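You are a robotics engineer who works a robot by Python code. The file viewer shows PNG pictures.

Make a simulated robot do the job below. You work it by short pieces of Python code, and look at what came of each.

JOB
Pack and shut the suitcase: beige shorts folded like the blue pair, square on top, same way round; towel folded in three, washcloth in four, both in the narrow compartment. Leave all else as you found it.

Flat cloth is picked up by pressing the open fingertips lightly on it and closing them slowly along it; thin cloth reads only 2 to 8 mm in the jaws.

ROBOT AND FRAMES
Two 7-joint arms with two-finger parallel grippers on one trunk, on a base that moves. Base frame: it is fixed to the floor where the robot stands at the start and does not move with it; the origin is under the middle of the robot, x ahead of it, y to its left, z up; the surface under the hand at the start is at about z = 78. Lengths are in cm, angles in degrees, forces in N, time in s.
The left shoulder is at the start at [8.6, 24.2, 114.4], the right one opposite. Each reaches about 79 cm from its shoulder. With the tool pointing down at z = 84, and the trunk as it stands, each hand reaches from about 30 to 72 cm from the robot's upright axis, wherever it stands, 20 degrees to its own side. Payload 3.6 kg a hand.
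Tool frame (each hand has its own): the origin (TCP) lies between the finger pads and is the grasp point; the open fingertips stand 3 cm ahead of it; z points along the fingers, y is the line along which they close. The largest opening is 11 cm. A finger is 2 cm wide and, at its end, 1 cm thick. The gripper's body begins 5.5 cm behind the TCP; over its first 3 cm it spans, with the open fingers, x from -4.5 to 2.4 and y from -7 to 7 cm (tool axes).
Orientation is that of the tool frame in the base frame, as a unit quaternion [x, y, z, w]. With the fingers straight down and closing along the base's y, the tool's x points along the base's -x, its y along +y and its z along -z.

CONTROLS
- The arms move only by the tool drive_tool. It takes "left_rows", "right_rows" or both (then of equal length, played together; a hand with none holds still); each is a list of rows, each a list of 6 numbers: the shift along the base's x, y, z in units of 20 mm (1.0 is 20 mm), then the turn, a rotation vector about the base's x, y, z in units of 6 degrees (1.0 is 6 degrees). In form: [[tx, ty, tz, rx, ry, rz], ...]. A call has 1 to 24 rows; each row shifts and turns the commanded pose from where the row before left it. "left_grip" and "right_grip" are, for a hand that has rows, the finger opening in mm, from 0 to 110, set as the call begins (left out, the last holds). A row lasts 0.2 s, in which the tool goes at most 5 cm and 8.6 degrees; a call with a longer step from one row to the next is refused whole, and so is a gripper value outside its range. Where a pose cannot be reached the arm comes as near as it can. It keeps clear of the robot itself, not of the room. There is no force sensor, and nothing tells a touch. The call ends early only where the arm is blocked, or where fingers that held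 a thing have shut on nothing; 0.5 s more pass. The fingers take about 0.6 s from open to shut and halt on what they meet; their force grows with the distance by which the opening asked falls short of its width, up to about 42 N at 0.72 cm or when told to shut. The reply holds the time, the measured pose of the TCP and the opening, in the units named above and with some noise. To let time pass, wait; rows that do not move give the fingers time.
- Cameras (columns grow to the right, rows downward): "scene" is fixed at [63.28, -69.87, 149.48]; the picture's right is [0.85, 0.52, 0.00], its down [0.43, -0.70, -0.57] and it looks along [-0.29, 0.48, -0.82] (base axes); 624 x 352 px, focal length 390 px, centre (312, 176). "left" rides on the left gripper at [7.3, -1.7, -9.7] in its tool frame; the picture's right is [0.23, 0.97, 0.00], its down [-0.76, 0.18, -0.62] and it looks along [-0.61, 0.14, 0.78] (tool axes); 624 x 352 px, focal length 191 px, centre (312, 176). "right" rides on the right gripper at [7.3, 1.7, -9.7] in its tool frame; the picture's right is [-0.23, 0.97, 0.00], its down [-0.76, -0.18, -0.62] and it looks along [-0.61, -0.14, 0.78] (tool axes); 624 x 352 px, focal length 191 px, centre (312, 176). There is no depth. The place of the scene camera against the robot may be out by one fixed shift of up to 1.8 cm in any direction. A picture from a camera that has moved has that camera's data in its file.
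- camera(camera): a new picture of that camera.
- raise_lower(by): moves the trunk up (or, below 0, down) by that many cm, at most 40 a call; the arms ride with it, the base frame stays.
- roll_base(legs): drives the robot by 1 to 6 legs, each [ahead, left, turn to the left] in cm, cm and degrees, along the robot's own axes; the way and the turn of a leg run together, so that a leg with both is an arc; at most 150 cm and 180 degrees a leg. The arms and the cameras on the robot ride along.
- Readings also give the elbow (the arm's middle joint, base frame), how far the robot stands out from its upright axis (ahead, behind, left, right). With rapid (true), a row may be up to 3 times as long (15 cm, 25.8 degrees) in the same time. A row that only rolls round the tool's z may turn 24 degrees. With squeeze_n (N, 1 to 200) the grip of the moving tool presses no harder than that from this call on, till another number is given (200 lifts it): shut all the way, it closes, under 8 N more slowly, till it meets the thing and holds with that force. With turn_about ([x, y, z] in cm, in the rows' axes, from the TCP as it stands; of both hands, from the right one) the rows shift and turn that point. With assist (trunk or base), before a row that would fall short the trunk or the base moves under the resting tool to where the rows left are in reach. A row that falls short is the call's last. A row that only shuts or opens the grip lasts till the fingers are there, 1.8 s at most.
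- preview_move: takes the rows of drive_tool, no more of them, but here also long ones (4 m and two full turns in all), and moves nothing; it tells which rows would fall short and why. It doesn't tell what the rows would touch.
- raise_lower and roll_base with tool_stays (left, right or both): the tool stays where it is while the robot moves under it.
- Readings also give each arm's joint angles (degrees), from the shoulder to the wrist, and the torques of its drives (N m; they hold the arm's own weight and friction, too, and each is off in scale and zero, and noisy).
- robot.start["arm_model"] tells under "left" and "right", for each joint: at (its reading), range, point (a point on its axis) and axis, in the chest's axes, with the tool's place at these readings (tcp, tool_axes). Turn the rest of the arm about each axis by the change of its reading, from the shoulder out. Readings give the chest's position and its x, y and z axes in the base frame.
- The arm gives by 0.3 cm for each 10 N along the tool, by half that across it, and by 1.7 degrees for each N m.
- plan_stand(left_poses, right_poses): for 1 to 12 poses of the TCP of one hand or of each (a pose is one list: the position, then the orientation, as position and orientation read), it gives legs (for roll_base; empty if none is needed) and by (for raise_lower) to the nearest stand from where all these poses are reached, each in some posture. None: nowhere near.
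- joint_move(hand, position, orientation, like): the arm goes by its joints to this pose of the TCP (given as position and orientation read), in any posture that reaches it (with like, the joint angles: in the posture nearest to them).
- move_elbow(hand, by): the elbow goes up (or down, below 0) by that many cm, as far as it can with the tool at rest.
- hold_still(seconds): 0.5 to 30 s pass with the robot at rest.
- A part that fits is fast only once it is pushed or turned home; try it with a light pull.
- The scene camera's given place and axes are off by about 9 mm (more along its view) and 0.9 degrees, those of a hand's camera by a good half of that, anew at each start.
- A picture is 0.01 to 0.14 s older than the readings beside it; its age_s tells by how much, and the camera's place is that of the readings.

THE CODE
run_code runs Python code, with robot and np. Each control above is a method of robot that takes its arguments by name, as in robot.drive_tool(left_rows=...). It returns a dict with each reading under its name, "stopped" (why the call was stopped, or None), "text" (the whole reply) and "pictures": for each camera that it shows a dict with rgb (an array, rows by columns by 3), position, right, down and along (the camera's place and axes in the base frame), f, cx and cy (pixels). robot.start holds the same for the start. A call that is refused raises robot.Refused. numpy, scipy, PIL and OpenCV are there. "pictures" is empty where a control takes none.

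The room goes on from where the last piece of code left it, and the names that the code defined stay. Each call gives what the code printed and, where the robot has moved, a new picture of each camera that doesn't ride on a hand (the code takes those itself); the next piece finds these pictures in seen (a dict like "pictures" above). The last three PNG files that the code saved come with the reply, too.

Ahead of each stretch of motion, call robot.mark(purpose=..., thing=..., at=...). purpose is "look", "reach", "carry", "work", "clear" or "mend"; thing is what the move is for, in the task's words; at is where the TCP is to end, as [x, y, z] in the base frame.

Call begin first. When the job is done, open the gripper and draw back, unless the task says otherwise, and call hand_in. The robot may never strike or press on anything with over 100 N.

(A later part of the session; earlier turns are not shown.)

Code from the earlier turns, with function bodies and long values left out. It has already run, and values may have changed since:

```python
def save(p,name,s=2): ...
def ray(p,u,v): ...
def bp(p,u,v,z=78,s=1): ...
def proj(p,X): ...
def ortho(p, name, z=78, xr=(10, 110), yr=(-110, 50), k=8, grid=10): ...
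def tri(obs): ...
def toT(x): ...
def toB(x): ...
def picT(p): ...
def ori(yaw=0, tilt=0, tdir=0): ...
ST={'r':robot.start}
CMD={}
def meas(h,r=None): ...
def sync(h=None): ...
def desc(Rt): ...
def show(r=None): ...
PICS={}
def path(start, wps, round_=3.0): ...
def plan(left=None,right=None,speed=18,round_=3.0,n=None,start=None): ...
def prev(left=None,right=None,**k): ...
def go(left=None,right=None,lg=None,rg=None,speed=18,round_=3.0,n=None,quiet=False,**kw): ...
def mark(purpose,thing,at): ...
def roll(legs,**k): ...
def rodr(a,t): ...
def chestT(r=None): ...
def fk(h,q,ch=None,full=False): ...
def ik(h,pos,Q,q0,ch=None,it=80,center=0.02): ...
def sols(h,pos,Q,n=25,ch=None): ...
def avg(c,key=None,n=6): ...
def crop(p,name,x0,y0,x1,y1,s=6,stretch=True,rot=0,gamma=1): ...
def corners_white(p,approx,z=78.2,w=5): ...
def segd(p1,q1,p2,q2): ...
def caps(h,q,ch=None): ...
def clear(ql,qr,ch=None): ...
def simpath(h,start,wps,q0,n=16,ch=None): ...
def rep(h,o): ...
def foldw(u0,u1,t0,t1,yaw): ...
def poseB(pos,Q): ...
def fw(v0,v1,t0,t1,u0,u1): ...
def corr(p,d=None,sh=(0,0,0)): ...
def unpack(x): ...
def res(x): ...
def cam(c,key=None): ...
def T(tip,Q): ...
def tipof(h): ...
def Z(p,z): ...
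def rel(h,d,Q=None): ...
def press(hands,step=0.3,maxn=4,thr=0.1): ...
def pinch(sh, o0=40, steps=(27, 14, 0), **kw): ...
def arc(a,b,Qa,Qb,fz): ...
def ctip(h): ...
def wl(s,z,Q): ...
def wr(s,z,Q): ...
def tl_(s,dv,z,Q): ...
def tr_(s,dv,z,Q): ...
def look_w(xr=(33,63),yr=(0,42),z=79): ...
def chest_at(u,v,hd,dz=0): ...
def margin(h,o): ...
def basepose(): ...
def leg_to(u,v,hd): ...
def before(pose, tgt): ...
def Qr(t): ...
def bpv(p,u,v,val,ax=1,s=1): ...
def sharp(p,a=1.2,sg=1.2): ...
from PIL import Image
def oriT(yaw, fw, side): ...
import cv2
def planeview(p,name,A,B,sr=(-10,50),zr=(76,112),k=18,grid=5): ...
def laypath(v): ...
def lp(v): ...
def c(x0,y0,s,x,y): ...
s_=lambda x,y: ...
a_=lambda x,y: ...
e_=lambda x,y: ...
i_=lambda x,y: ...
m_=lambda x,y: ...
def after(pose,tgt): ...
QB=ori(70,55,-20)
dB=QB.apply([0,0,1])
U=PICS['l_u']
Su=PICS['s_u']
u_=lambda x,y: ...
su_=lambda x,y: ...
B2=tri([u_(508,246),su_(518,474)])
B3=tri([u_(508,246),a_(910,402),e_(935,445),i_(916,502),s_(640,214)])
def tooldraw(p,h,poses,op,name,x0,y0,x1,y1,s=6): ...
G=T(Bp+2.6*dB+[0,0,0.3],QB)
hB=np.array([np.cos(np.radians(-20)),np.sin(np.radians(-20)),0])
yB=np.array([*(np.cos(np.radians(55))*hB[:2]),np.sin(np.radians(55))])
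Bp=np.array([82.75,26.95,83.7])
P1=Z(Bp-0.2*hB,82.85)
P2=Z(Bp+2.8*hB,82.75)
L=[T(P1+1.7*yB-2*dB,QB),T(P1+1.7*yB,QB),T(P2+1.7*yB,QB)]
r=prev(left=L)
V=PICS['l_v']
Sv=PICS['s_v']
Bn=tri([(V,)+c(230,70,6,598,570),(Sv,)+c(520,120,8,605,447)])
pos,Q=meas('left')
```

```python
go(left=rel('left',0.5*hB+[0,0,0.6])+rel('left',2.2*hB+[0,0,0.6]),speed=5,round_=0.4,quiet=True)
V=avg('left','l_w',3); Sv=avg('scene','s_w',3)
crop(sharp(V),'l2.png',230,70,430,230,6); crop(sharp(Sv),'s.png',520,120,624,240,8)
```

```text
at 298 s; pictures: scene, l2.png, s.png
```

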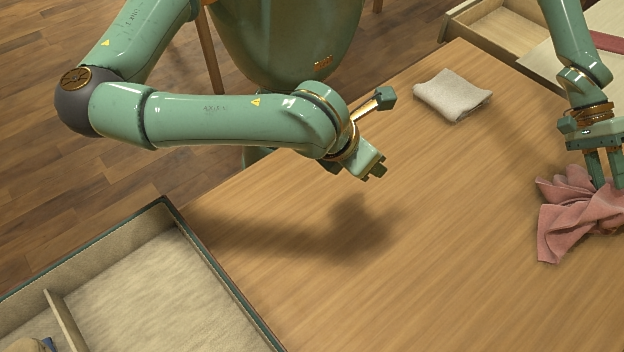

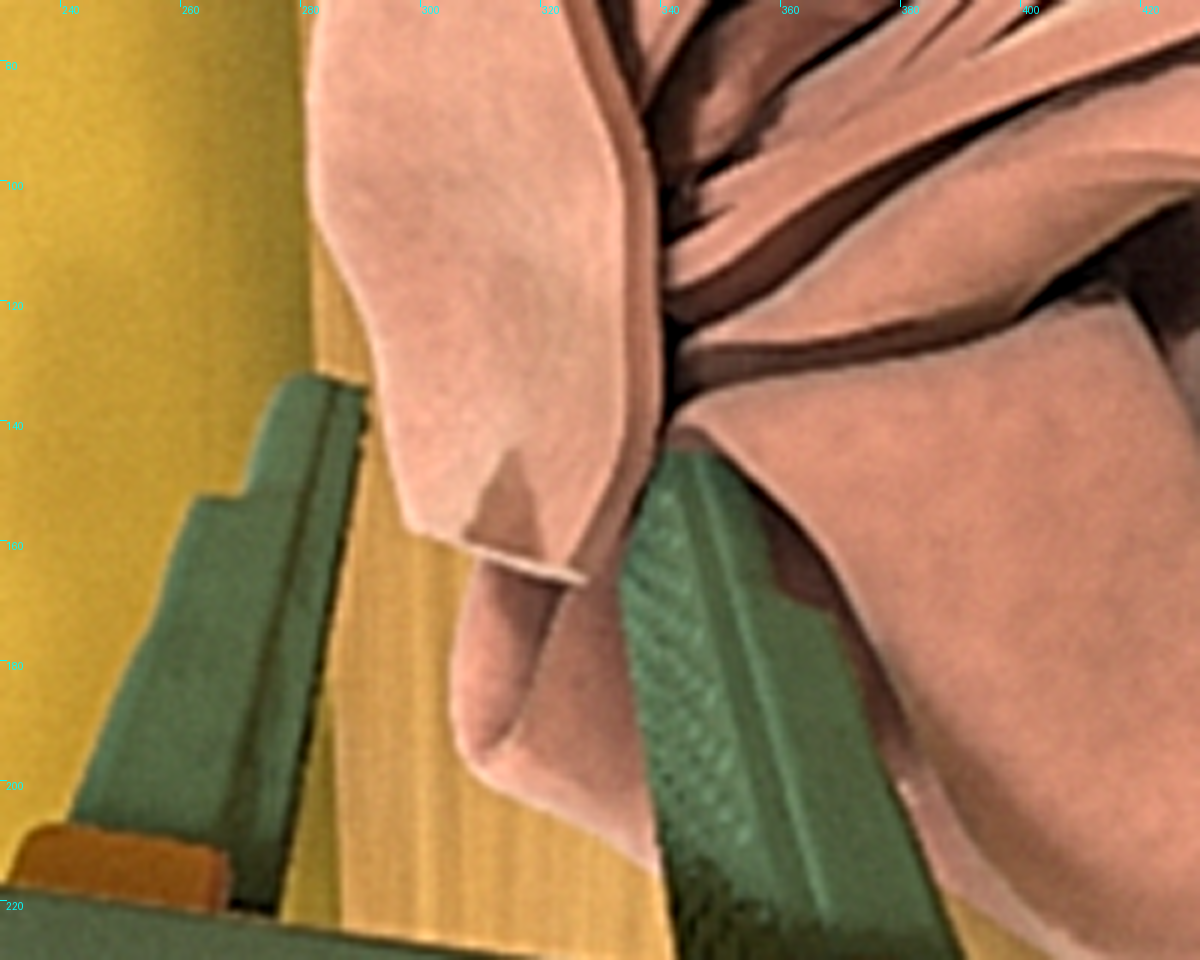

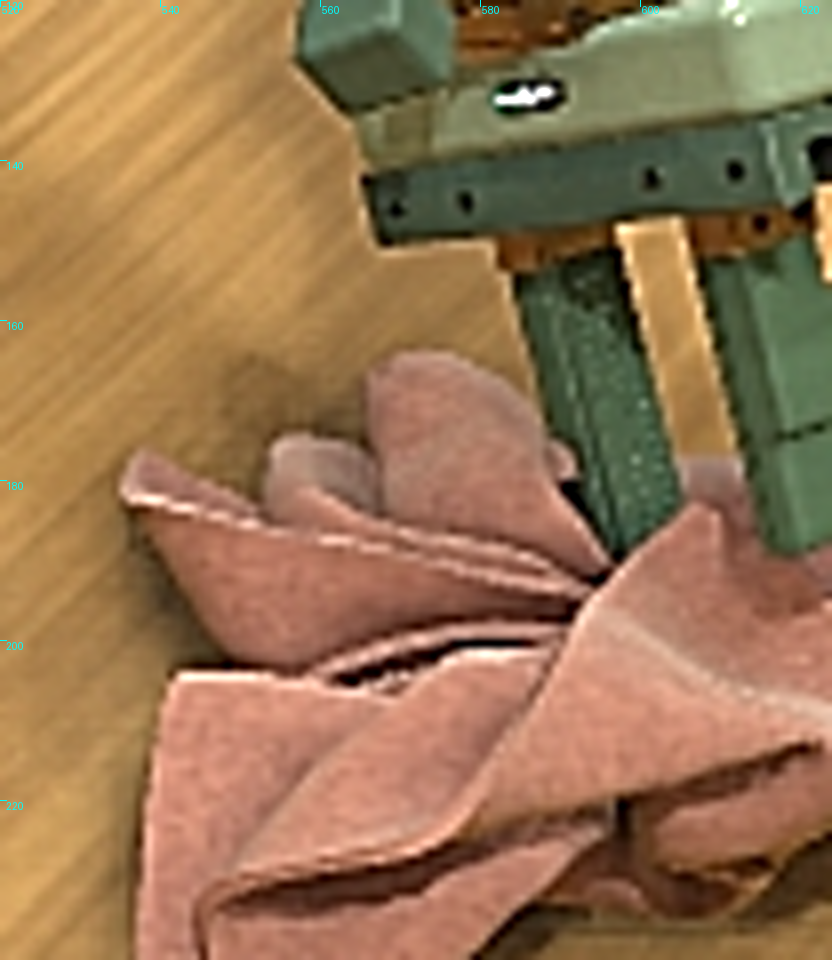

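```python
Bn=tri([(V,)+c(230,70,6,570,575),(Sv,)+c(520,120,8,703,503)]); pos,Q=meas('left'); print(Bn,'in tool',Q.inv().apply(Bn[0]-pos))
mark('work','towel',CMD['left'][0])
go(left=rel('left',-0.7*yB+0.2*dB),lg=18,n=1,quiet=True)
go(left=rel('left',-0.6*yB+0.2*dB),lg=0,n=2,quiet=True)
print(ST['r']['left_opening'])
V=cam('left'); crop(sharp(V),'l1.png',230,70,430,230,5)
go(left=rel('left',-4.0*dB+[0,0,0.8]),speed=7,quiet=True)
print(ST['r']['left_opening'])
V=avg('left','l_x',3); Sv=avg('scene','s_x',3)
crop(sharp(V),'l2.png',230,70,430,230,6); crop(sharp(Sv),'s.png',520,120,624,260,7)
```

```text
(array([87.06, 25.89, 84.71]), [array([-2.4,  1.9]), array([-1.2,  0.5])]) in tool [-0.45  0.98  1.74]
0.25
0.25
at 302 s; pictures: scene, l1.png, l2.png, s.png
```

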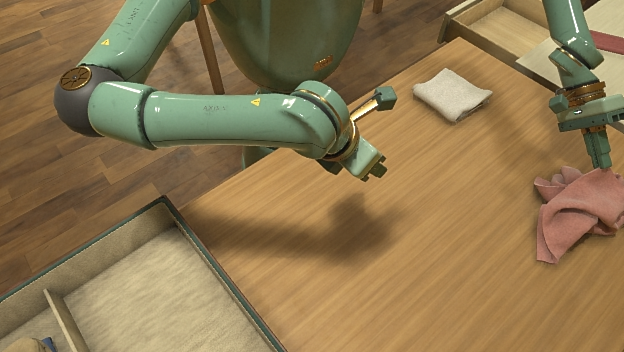

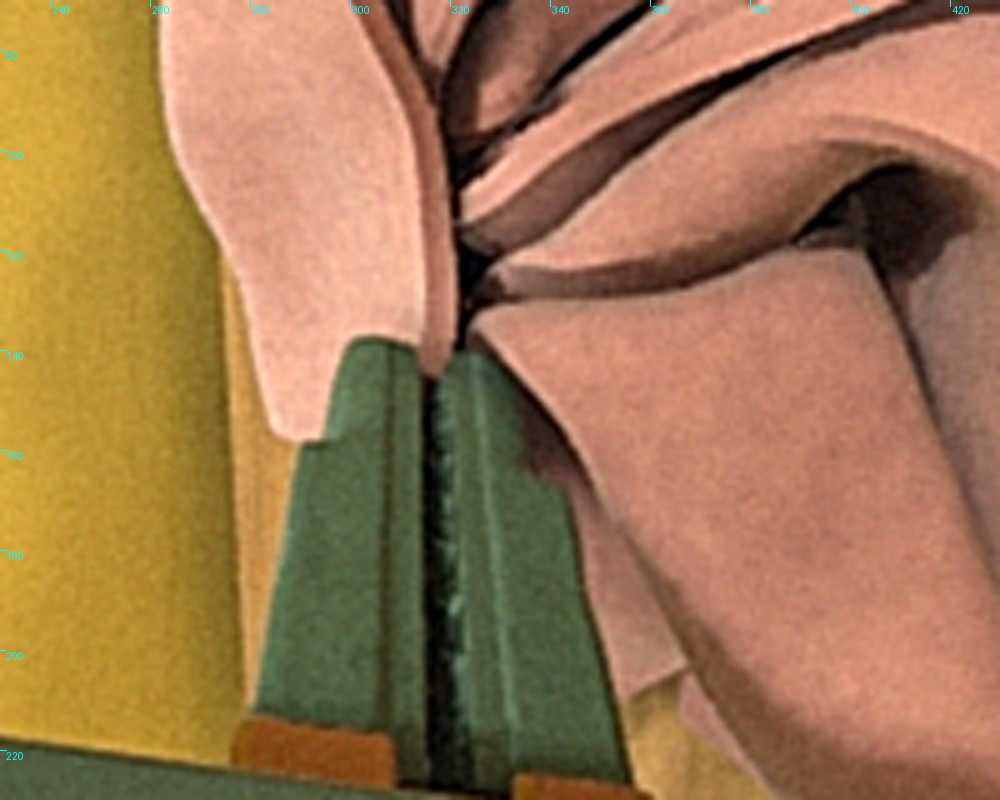

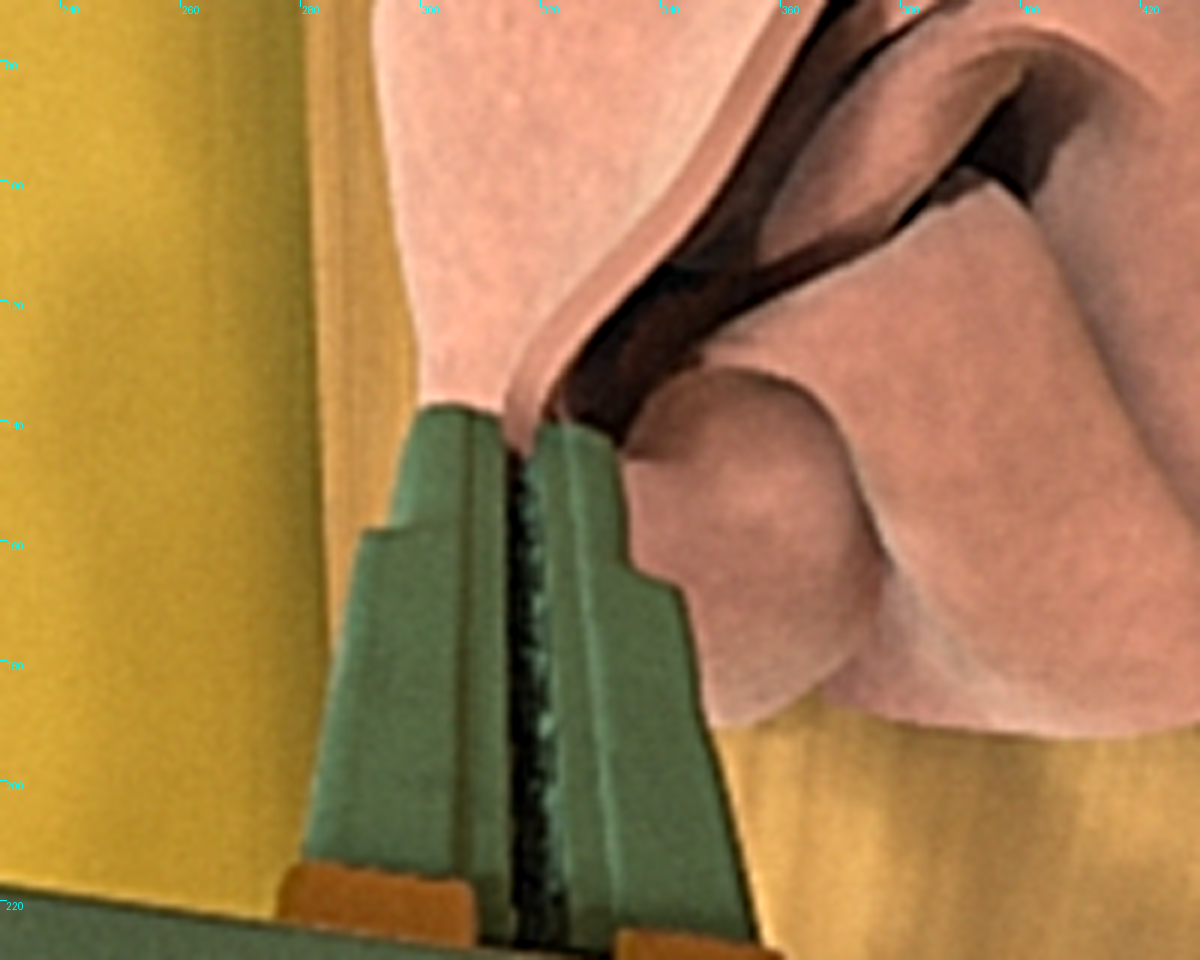

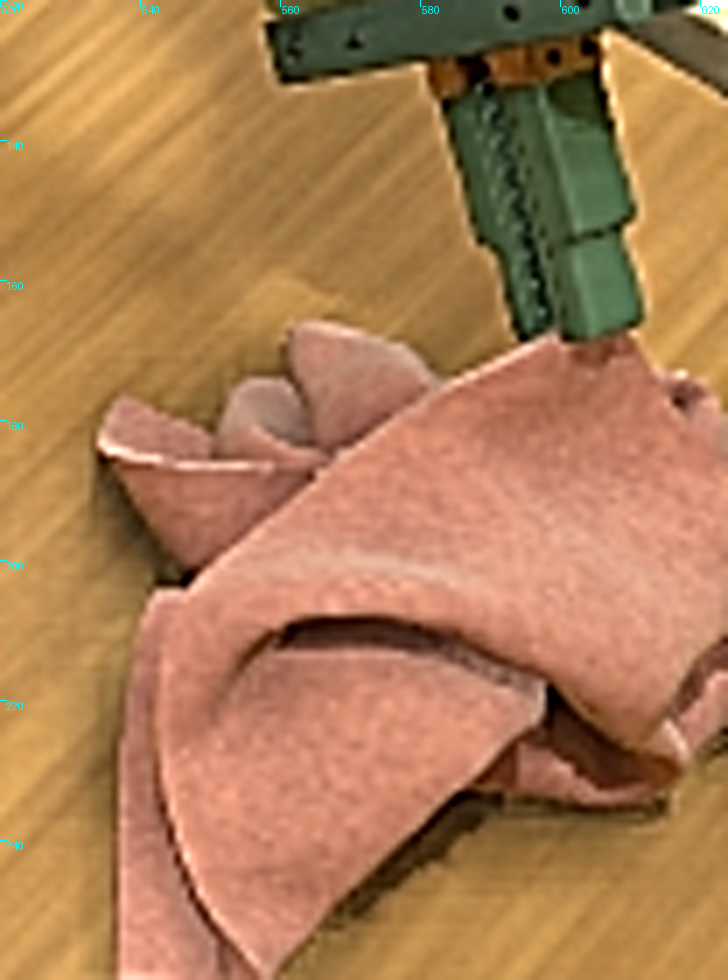

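```python
go(left=rel('left',0.9*dB),n=1,quiet=True)
go(left=rel('left',2.4*dB+0.2*yB),lg=15,n=2,quiet=True)
V=cam('left'); crop(sharp(V),'l1.png',230,70,430,230,5)
Sv=cam('scene'); crop(sharp(Sv),'s.png',520,120,624,260,7)
print(ST['r']['left_opening'])
```

```text
1.54
at 303 s; pictures: scene, l1.png, s.png
```

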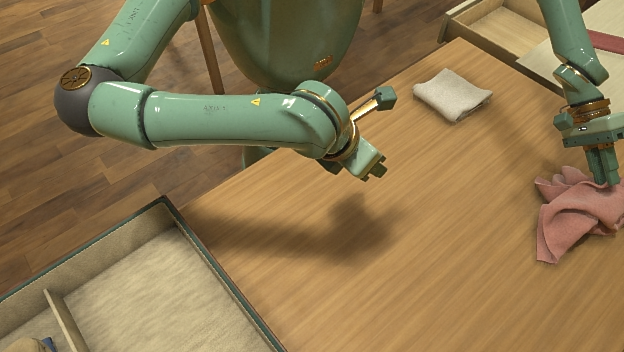

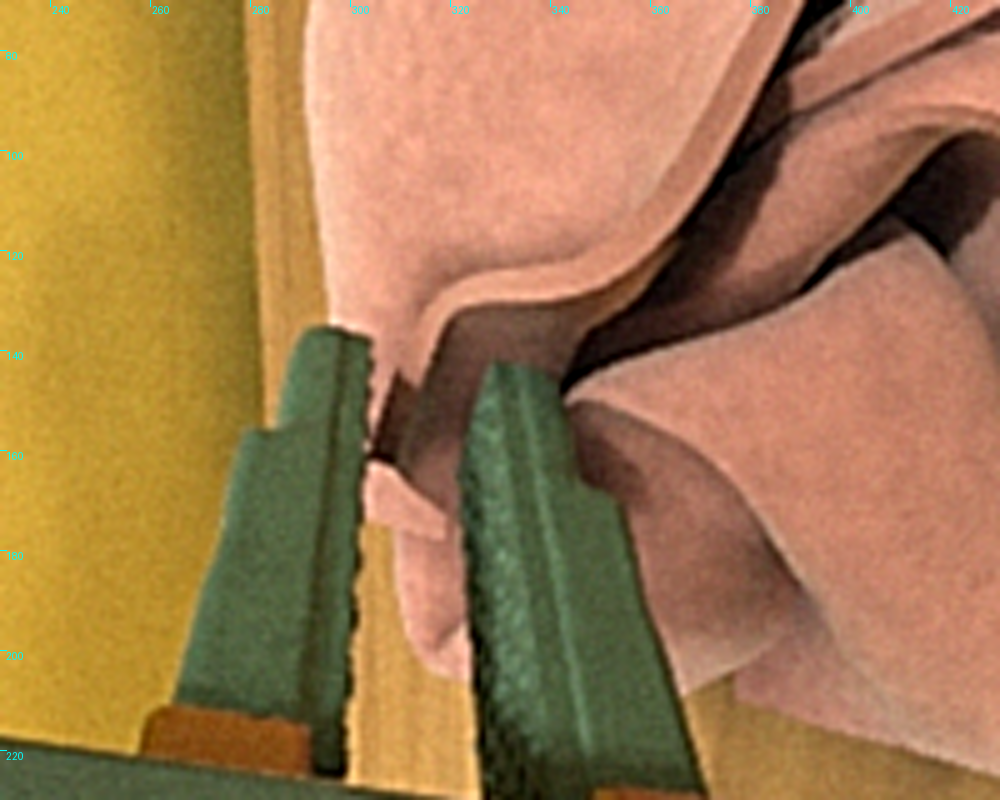

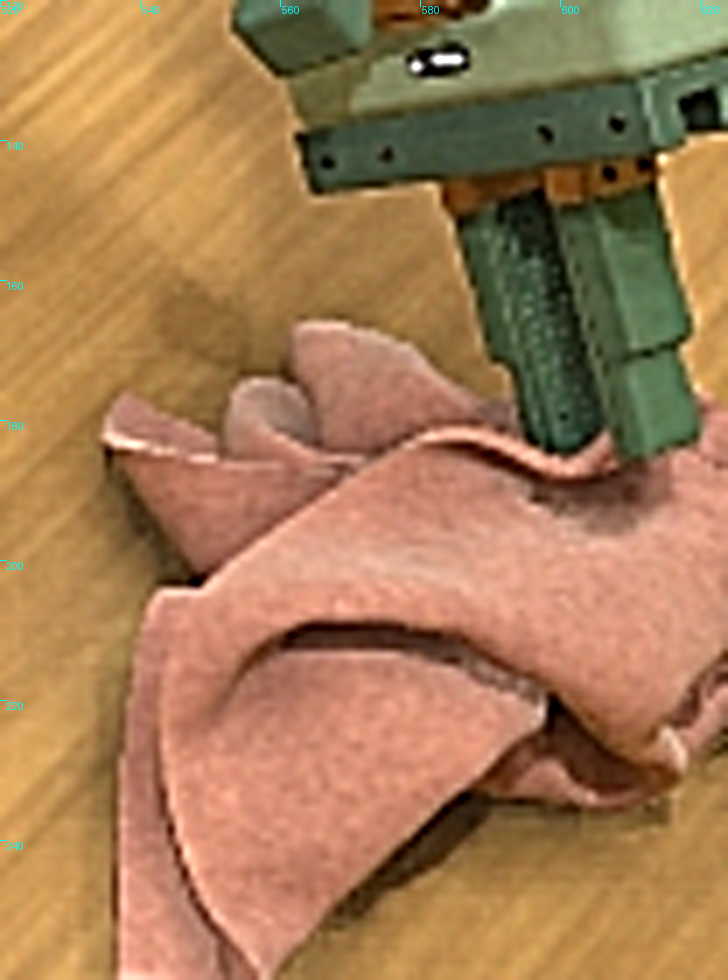

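```python
go(left=rel('left',1.2*yB),lg=40,n=2,quiet=True)
V=avg('left','l_y',3); crop(sharp(V),'l1.png',230,70,430,230,5)
Sv=avg('scene','s_y',3); crop(sharp(Sv),'s.png',520,120,624,260,7)
print(ST['r']['left_opening'],tipof('left'))
```

```text
4.05 [88.24 25.05 85.81]
at 304 s; pictures: scene, l1.png, s.png
```

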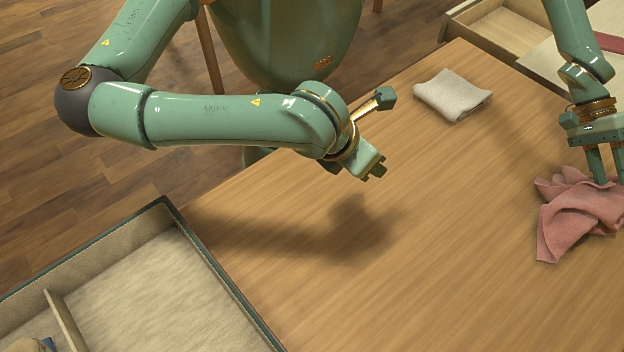

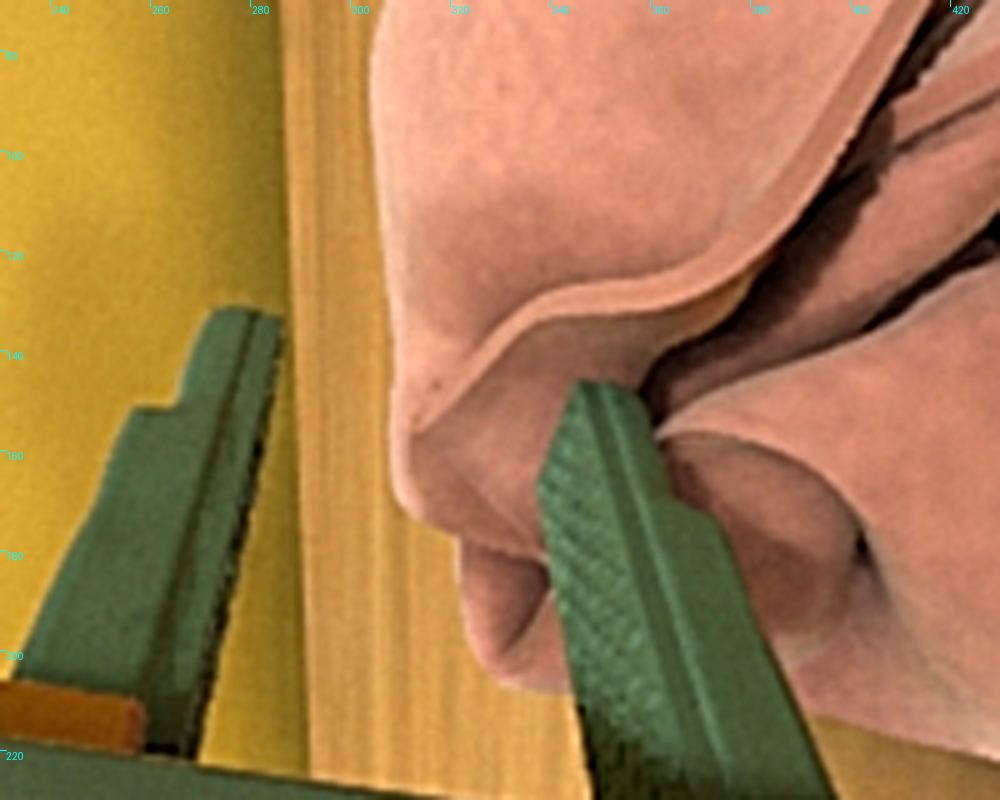

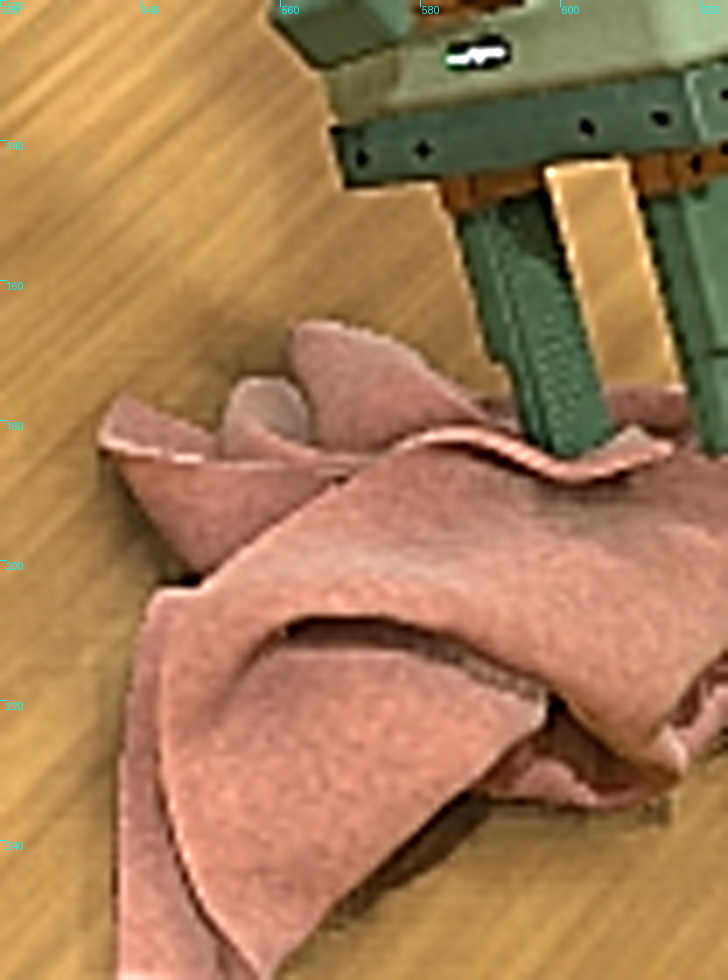

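```python
v_=lambda x,y:(V,)+c(230,70,5,x,y); sv_=lambda x,y:(Sv,)+c(520,120,7,x,y)
pos,Q=meas('left')
for nm,a1,a2 in [('corner',(408,432),(680,452)),('corner2',(400,495),(632,428)),('corner3',(400,495),(680,452)),('corner4',(408,432),(632,428)),('kink1',(545,303),(575,478)),('kink2',(690,288),(455,432))]:
    X=tri([v_(*a1),sv_(*a2)]); print(nm,X,'tool',Q.inv().apply(X[0]-pos))
crop(sharp(Sv),'s.png',580,160,624,200,20); crop(sharp(V),'l1.png',290,110,380,200,11)
```

```text
corner (array([88.33, 25.66, 85.83]), [array([-2. ,  1.7]), array([-1.1,  0.5])]) tool [-0.6   0.06  2.89]
corner2 (array([87.27, 25.85, 86.2 ]), [array([ 4.3, -3.9]), array([ 2.2, -1.2])]) tool [-0.41  0.36  1.81]
corner3 (array([88.48, 26.51, 85.54]), [array([ 1.6, -1.4]), array([ 0.9, -0.5])]) tool [-1.45  0.39  2.93]
corner4 (array([87.17, 25.1 , 86.43]), [array([ 1. , -0.8]), array([ 0.5, -0.2])]) tool [0.32 0.08 1.81]
kink1 (array([86.93, 23.75, 84.7 ]), [array([-3.6,  2.4]), array([-1.7,  0.5])]) tool [1.68 1.35 2.99]
kink2 (array([84.23, 23.05, 84.69]), [array([ 1.3, -0.7]), array([ 0.5, -0.1])]) tool [3.27 2.66 1.12]
at 304 s; pictures: s.png, l1.png
```

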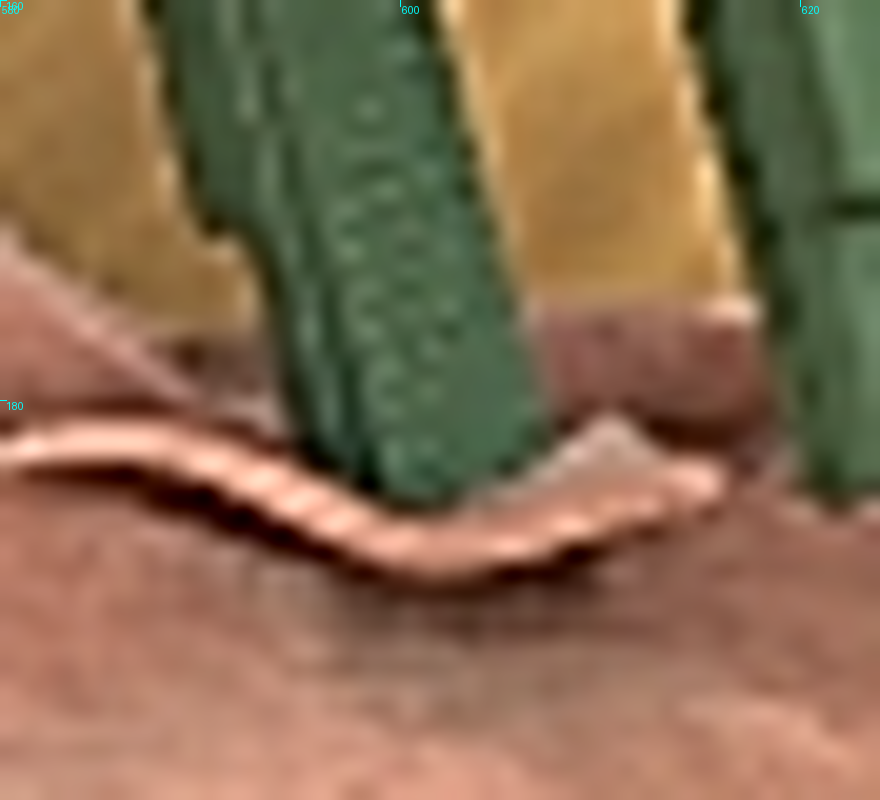

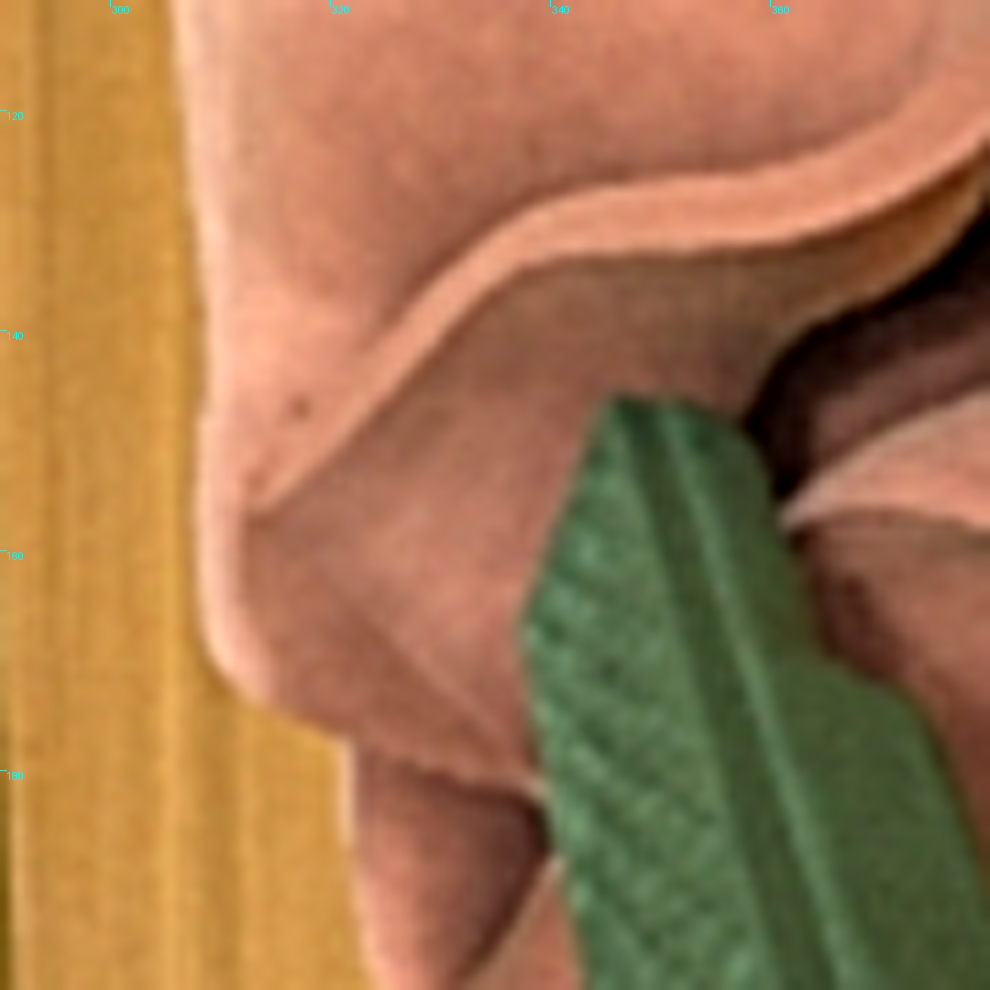

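```python
for tl in (25,30,35):
    Q2=ori(63,tl,-27); d2=Q2.apply([0,0,1])
    tipc=np.array([88.9,24.95,83.35])
    L=[T([88.3,25.1,85.2],ori(66,42,-24)),T(tipc,Q2)]
    r=prev(left=L)
    if 'every row' in r['text']: break
print(tl)
if 'every row' in r['text']:
    go(left=L,lg=40,n=6,round_=0.5)
    V=avg('left','l_z',3); crop(sharp(V),'l1.png',230,70,430,230,5)
    Sv=avg('scene','s_z',3); crop(sharp(Sv),'s.png',520,120,624,260,7)
```

```text
left hand would fall short: row 5, 6 (row 5: the arm is stretched; short by 0.6 cm and 5.0 degrees; the last pose is in reach with the trunk moved by -15.0 cm; with assist the robot looks for a place from which the rows are in reach)
left hand would fall short: row 6 (row 6: the arm is stretched; short by 0.4 cm and 2.0 degrees; the last pose is in reach with the trunk moved by -15.0 cm; with assist the robot looks for a place from which the rows are in reach)
every row is in reach
35
t 305.9 stopped None base [10.2   4.88] 0.2 chest [ 16.71   4.59 114.72]
  left [87.26 25.82 85.96] yaw 63.2 tilt 35.4 dir -27 open 4.05 J [89.1, 7.6, -97.8, 12.2, -78.9, 52.5, -135.4] elb [ 49.09  30.12 107.69]
  right [ 58.96 -15.65  98.42] yaw -90.3 tilt 34.8 dir 90 open 5.84 J [90.1, 59.5, -77.0, 105.8, -93.1, 83.8, -71.5] elb [ 36.73 -45.   111.7 ]
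at 306 s; pictures: scene, l1.png, s.png
```

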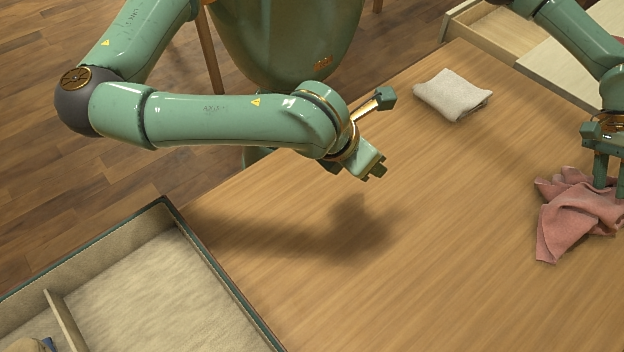

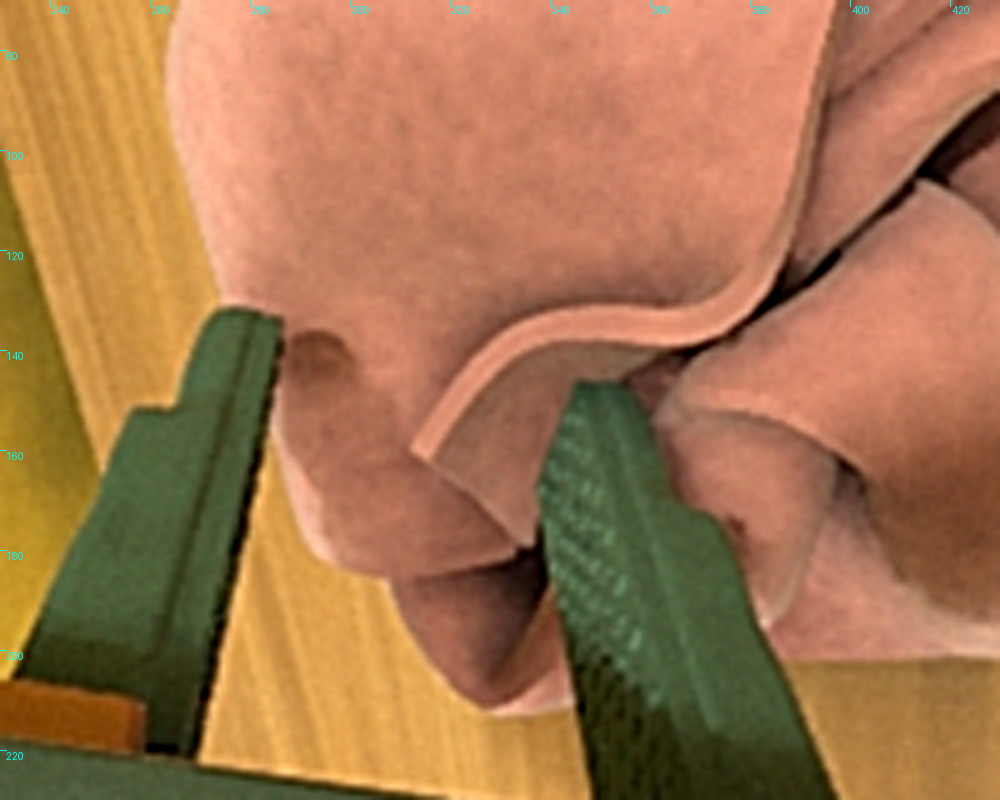

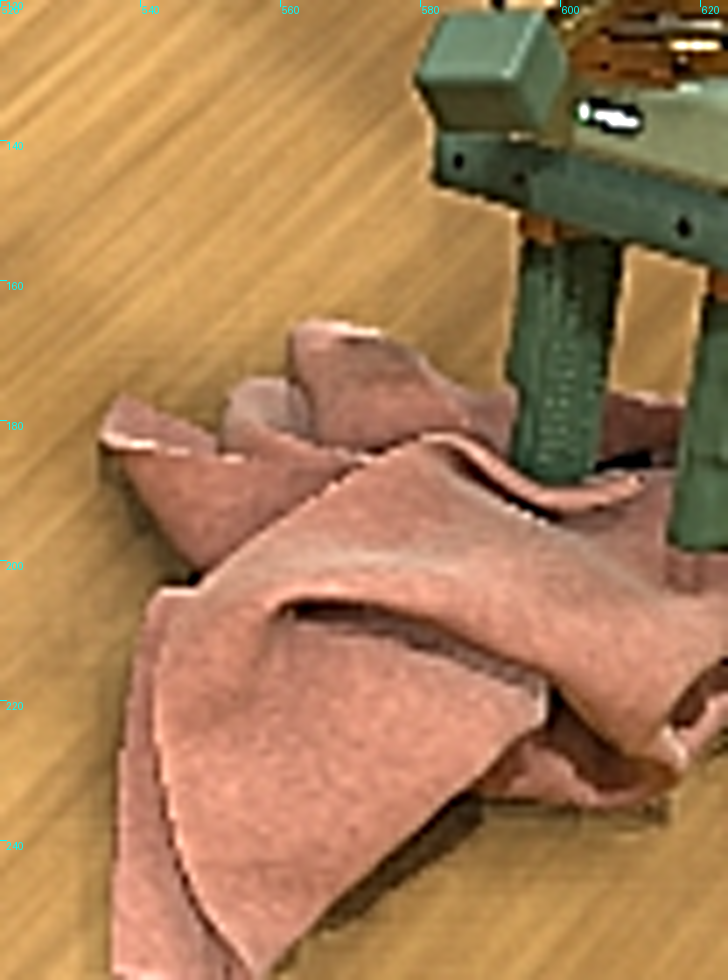

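```python
pos,Q=meas('left')
for nm,a1,a2 in [('corner',(420,455),(645,478)),('kink1',(530,325),(555,505)),('kink2',(745,305),(435,438))]:
    X=tri([v_(*a1),sv_(*a2)]); print(nm,X,'tool',Q.inv().apply(X[0]-pos))
def ray_tool(p,h,uv,xs=(-2,-1,0,1)):
    pos,Q=meas(h); o=Q.inv().apply(np.array(p['position'])-pos)
    d=Q.inv().apply(np.array(p['along'])+np.array(p['right'])*(uv[0]-p['cx'])/p['f']+np.array(p['down'])*(uv[1]-p['cy'])/p['f'])
    return [np.round(o+d*(x-o[0])/d[0],2) for x in xs]
print(ray_tool(V,'left',c(230,70,5,420,455)))
print(ray_tool(V,'left',c(230,70,5,525,548)))
print(ray_tool(V,'left',c(230,70,5,330,345)))
```

```text
corner (array([88.18, 25.54, 84.51]), [array([-2.6,  2.6]), array([-1.5,  0.4])]) tool [-0.16  0.07  1.73]
kink1 (array([87.06, 24.11, 83.24]), [array([-3.6,  2.6]), array([-1.8,  0.1])]) tool [1.61 1.09 2.56]
kink2 (array([83.95, 23.75, 83.37]), [array([ 0.3, -0.1]), array([0.1, 0. ])]) tool [3.34 3.14 0.95]
[array([-2.  ,  0.7 ,  4.93]), array([-1.  ,  0.46,  3.39]), array([0.  , 0.22, 1.86]), array([ 1.  , -0.03,  0.32])]
[array([-2.  ,  2.4 ,  2.84]), array([-1.  ,  1.97,  1.53]), array([0.  , 1.54, 0.23]), array([ 1.  ,  1.1 , -1.07])]
[array([-2.  , -1.1 ,  8.24]), array([-1.  , -1.15,  6.34]), array([ 0.  , -1.19,  4.43]), array([ 1.  , -1.23,  2.53])]
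at 306 s; pictures: none, as the robot has not moved
```

```python
yt=CMD['left'][1].apply([0,1,0])
go(left=rel('left',0.7*yt),lg=27,n=1,quiet=True)
go(left=rel('left',0.7*yt),lg=14,n=1,quiet=True)
V=cam('left'); crop(sharp(V),'l1.png',250,90,400,210,6)
go(left=rel('left',0.4*yt),lg=0,n=2,quiet=True)
print(ST['r']['left_opening'])
go(left=[T([85,25,91],ori(70,35,-20))],speed=10,quiet=True)
print(ST['r']['left_opening'])
V=avg('left','l_aa',2); crop(sharp(V),'l2.png',200,30,460,230,5)
Sv=avg('scene','s_aa',3); crop(sharp(Sv),'s.png',500,90,624,280,6)
```

```text
0.25
0.23
at 310 s; pictures: scene, l1.png, l2.png, s.png
```

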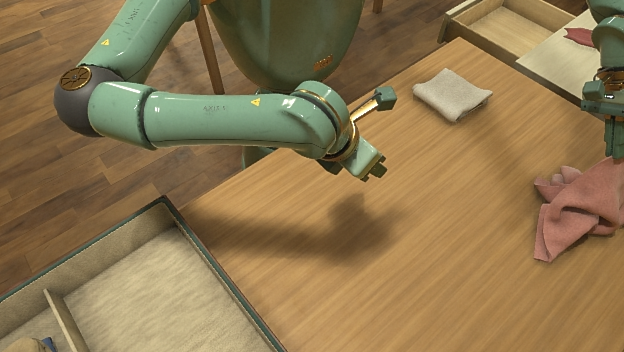

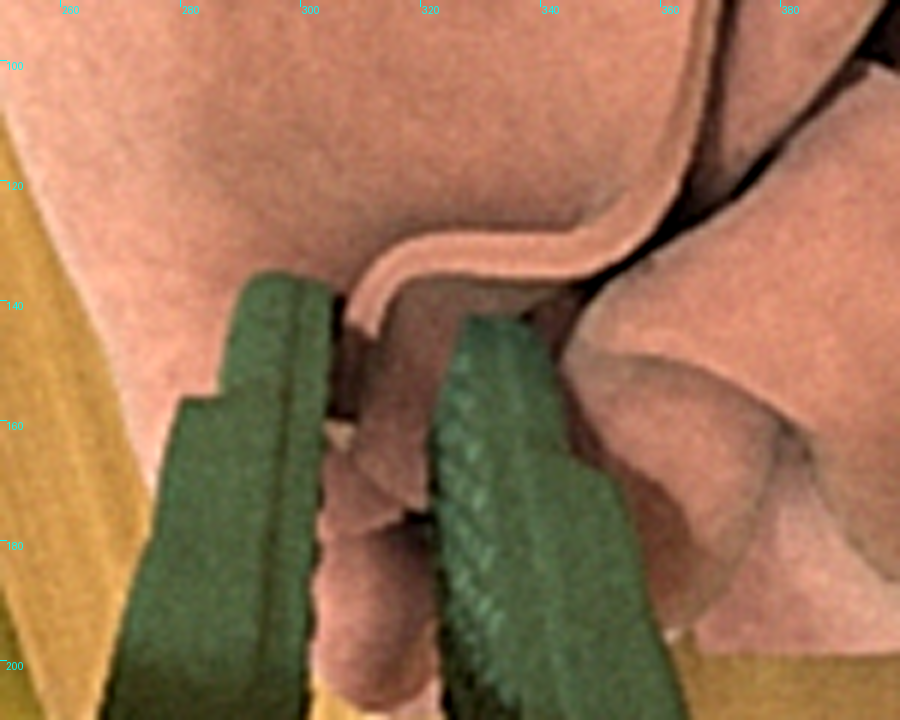

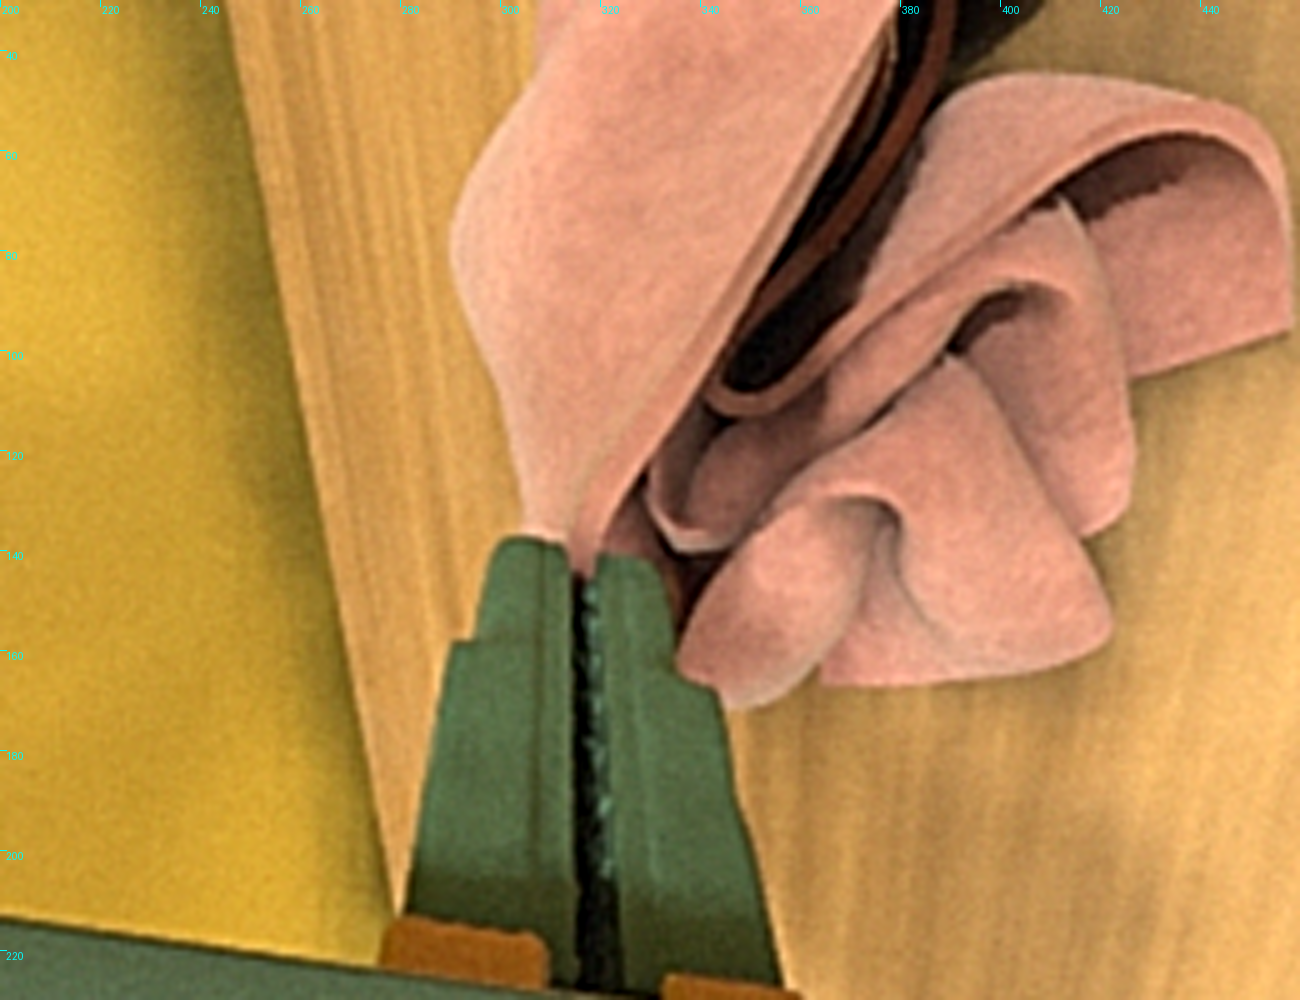

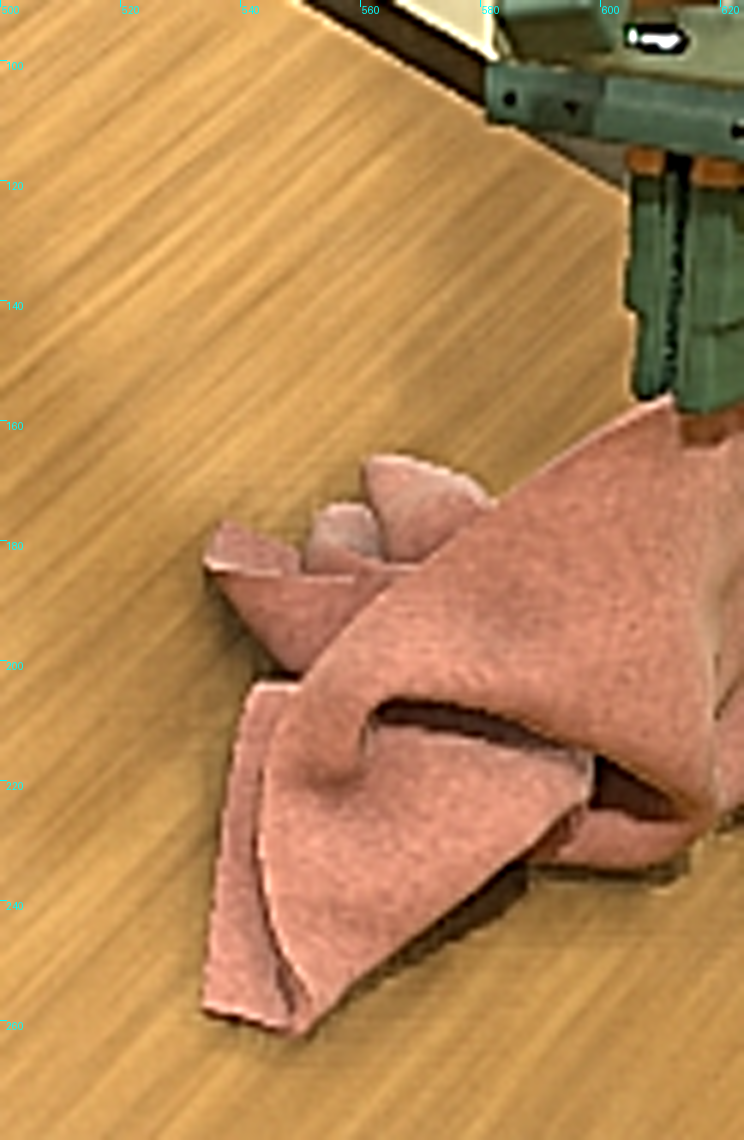

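```python
L=[T([80,20,103],ori(78,30,-15)),T([72,15,114],ori(86,20,-20)),T([66,13,119],ori(90,15,-40))]
r=prev(left=L)
if 'every row' in r['text']:
    mark('work','towel',L[-1][0])
    go(left=L,speed=14,round_=5)
    V=cam('left','l_ab'); b=cam('right','r_ab'); Sv=cam('scene','s_ab')
    save(V,'l.png'); save(b,'r.png'); crop(sharp(Sv),'s.png',400,0,624,280,4)
```

```text
every row is in reach
t 314.3 stopped None base [10.2   4.88] 0.2 chest [ 16.7    4.61 114.71]
  left [ 65.34  13.53 122.07] yaw 89.9 tilt 15.1 dir -39 open 0.23 J [147.5, 17.9, -116.8, 73.4, -77.0, 96.4, -72.4] elb [ 40.38  35.97 135.69]
  right [ 58.95 -15.67  98.43] yaw -90.3 tilt 34.8 dir 90 open 5.84 J [90.1, 59.6, -76.9, 105.8, -93.1, 83.8, -71.5] elb [ 36.73 -45.   111.7 ]
at 315 s; pictures: scene, l.png, r.png, s.png
```

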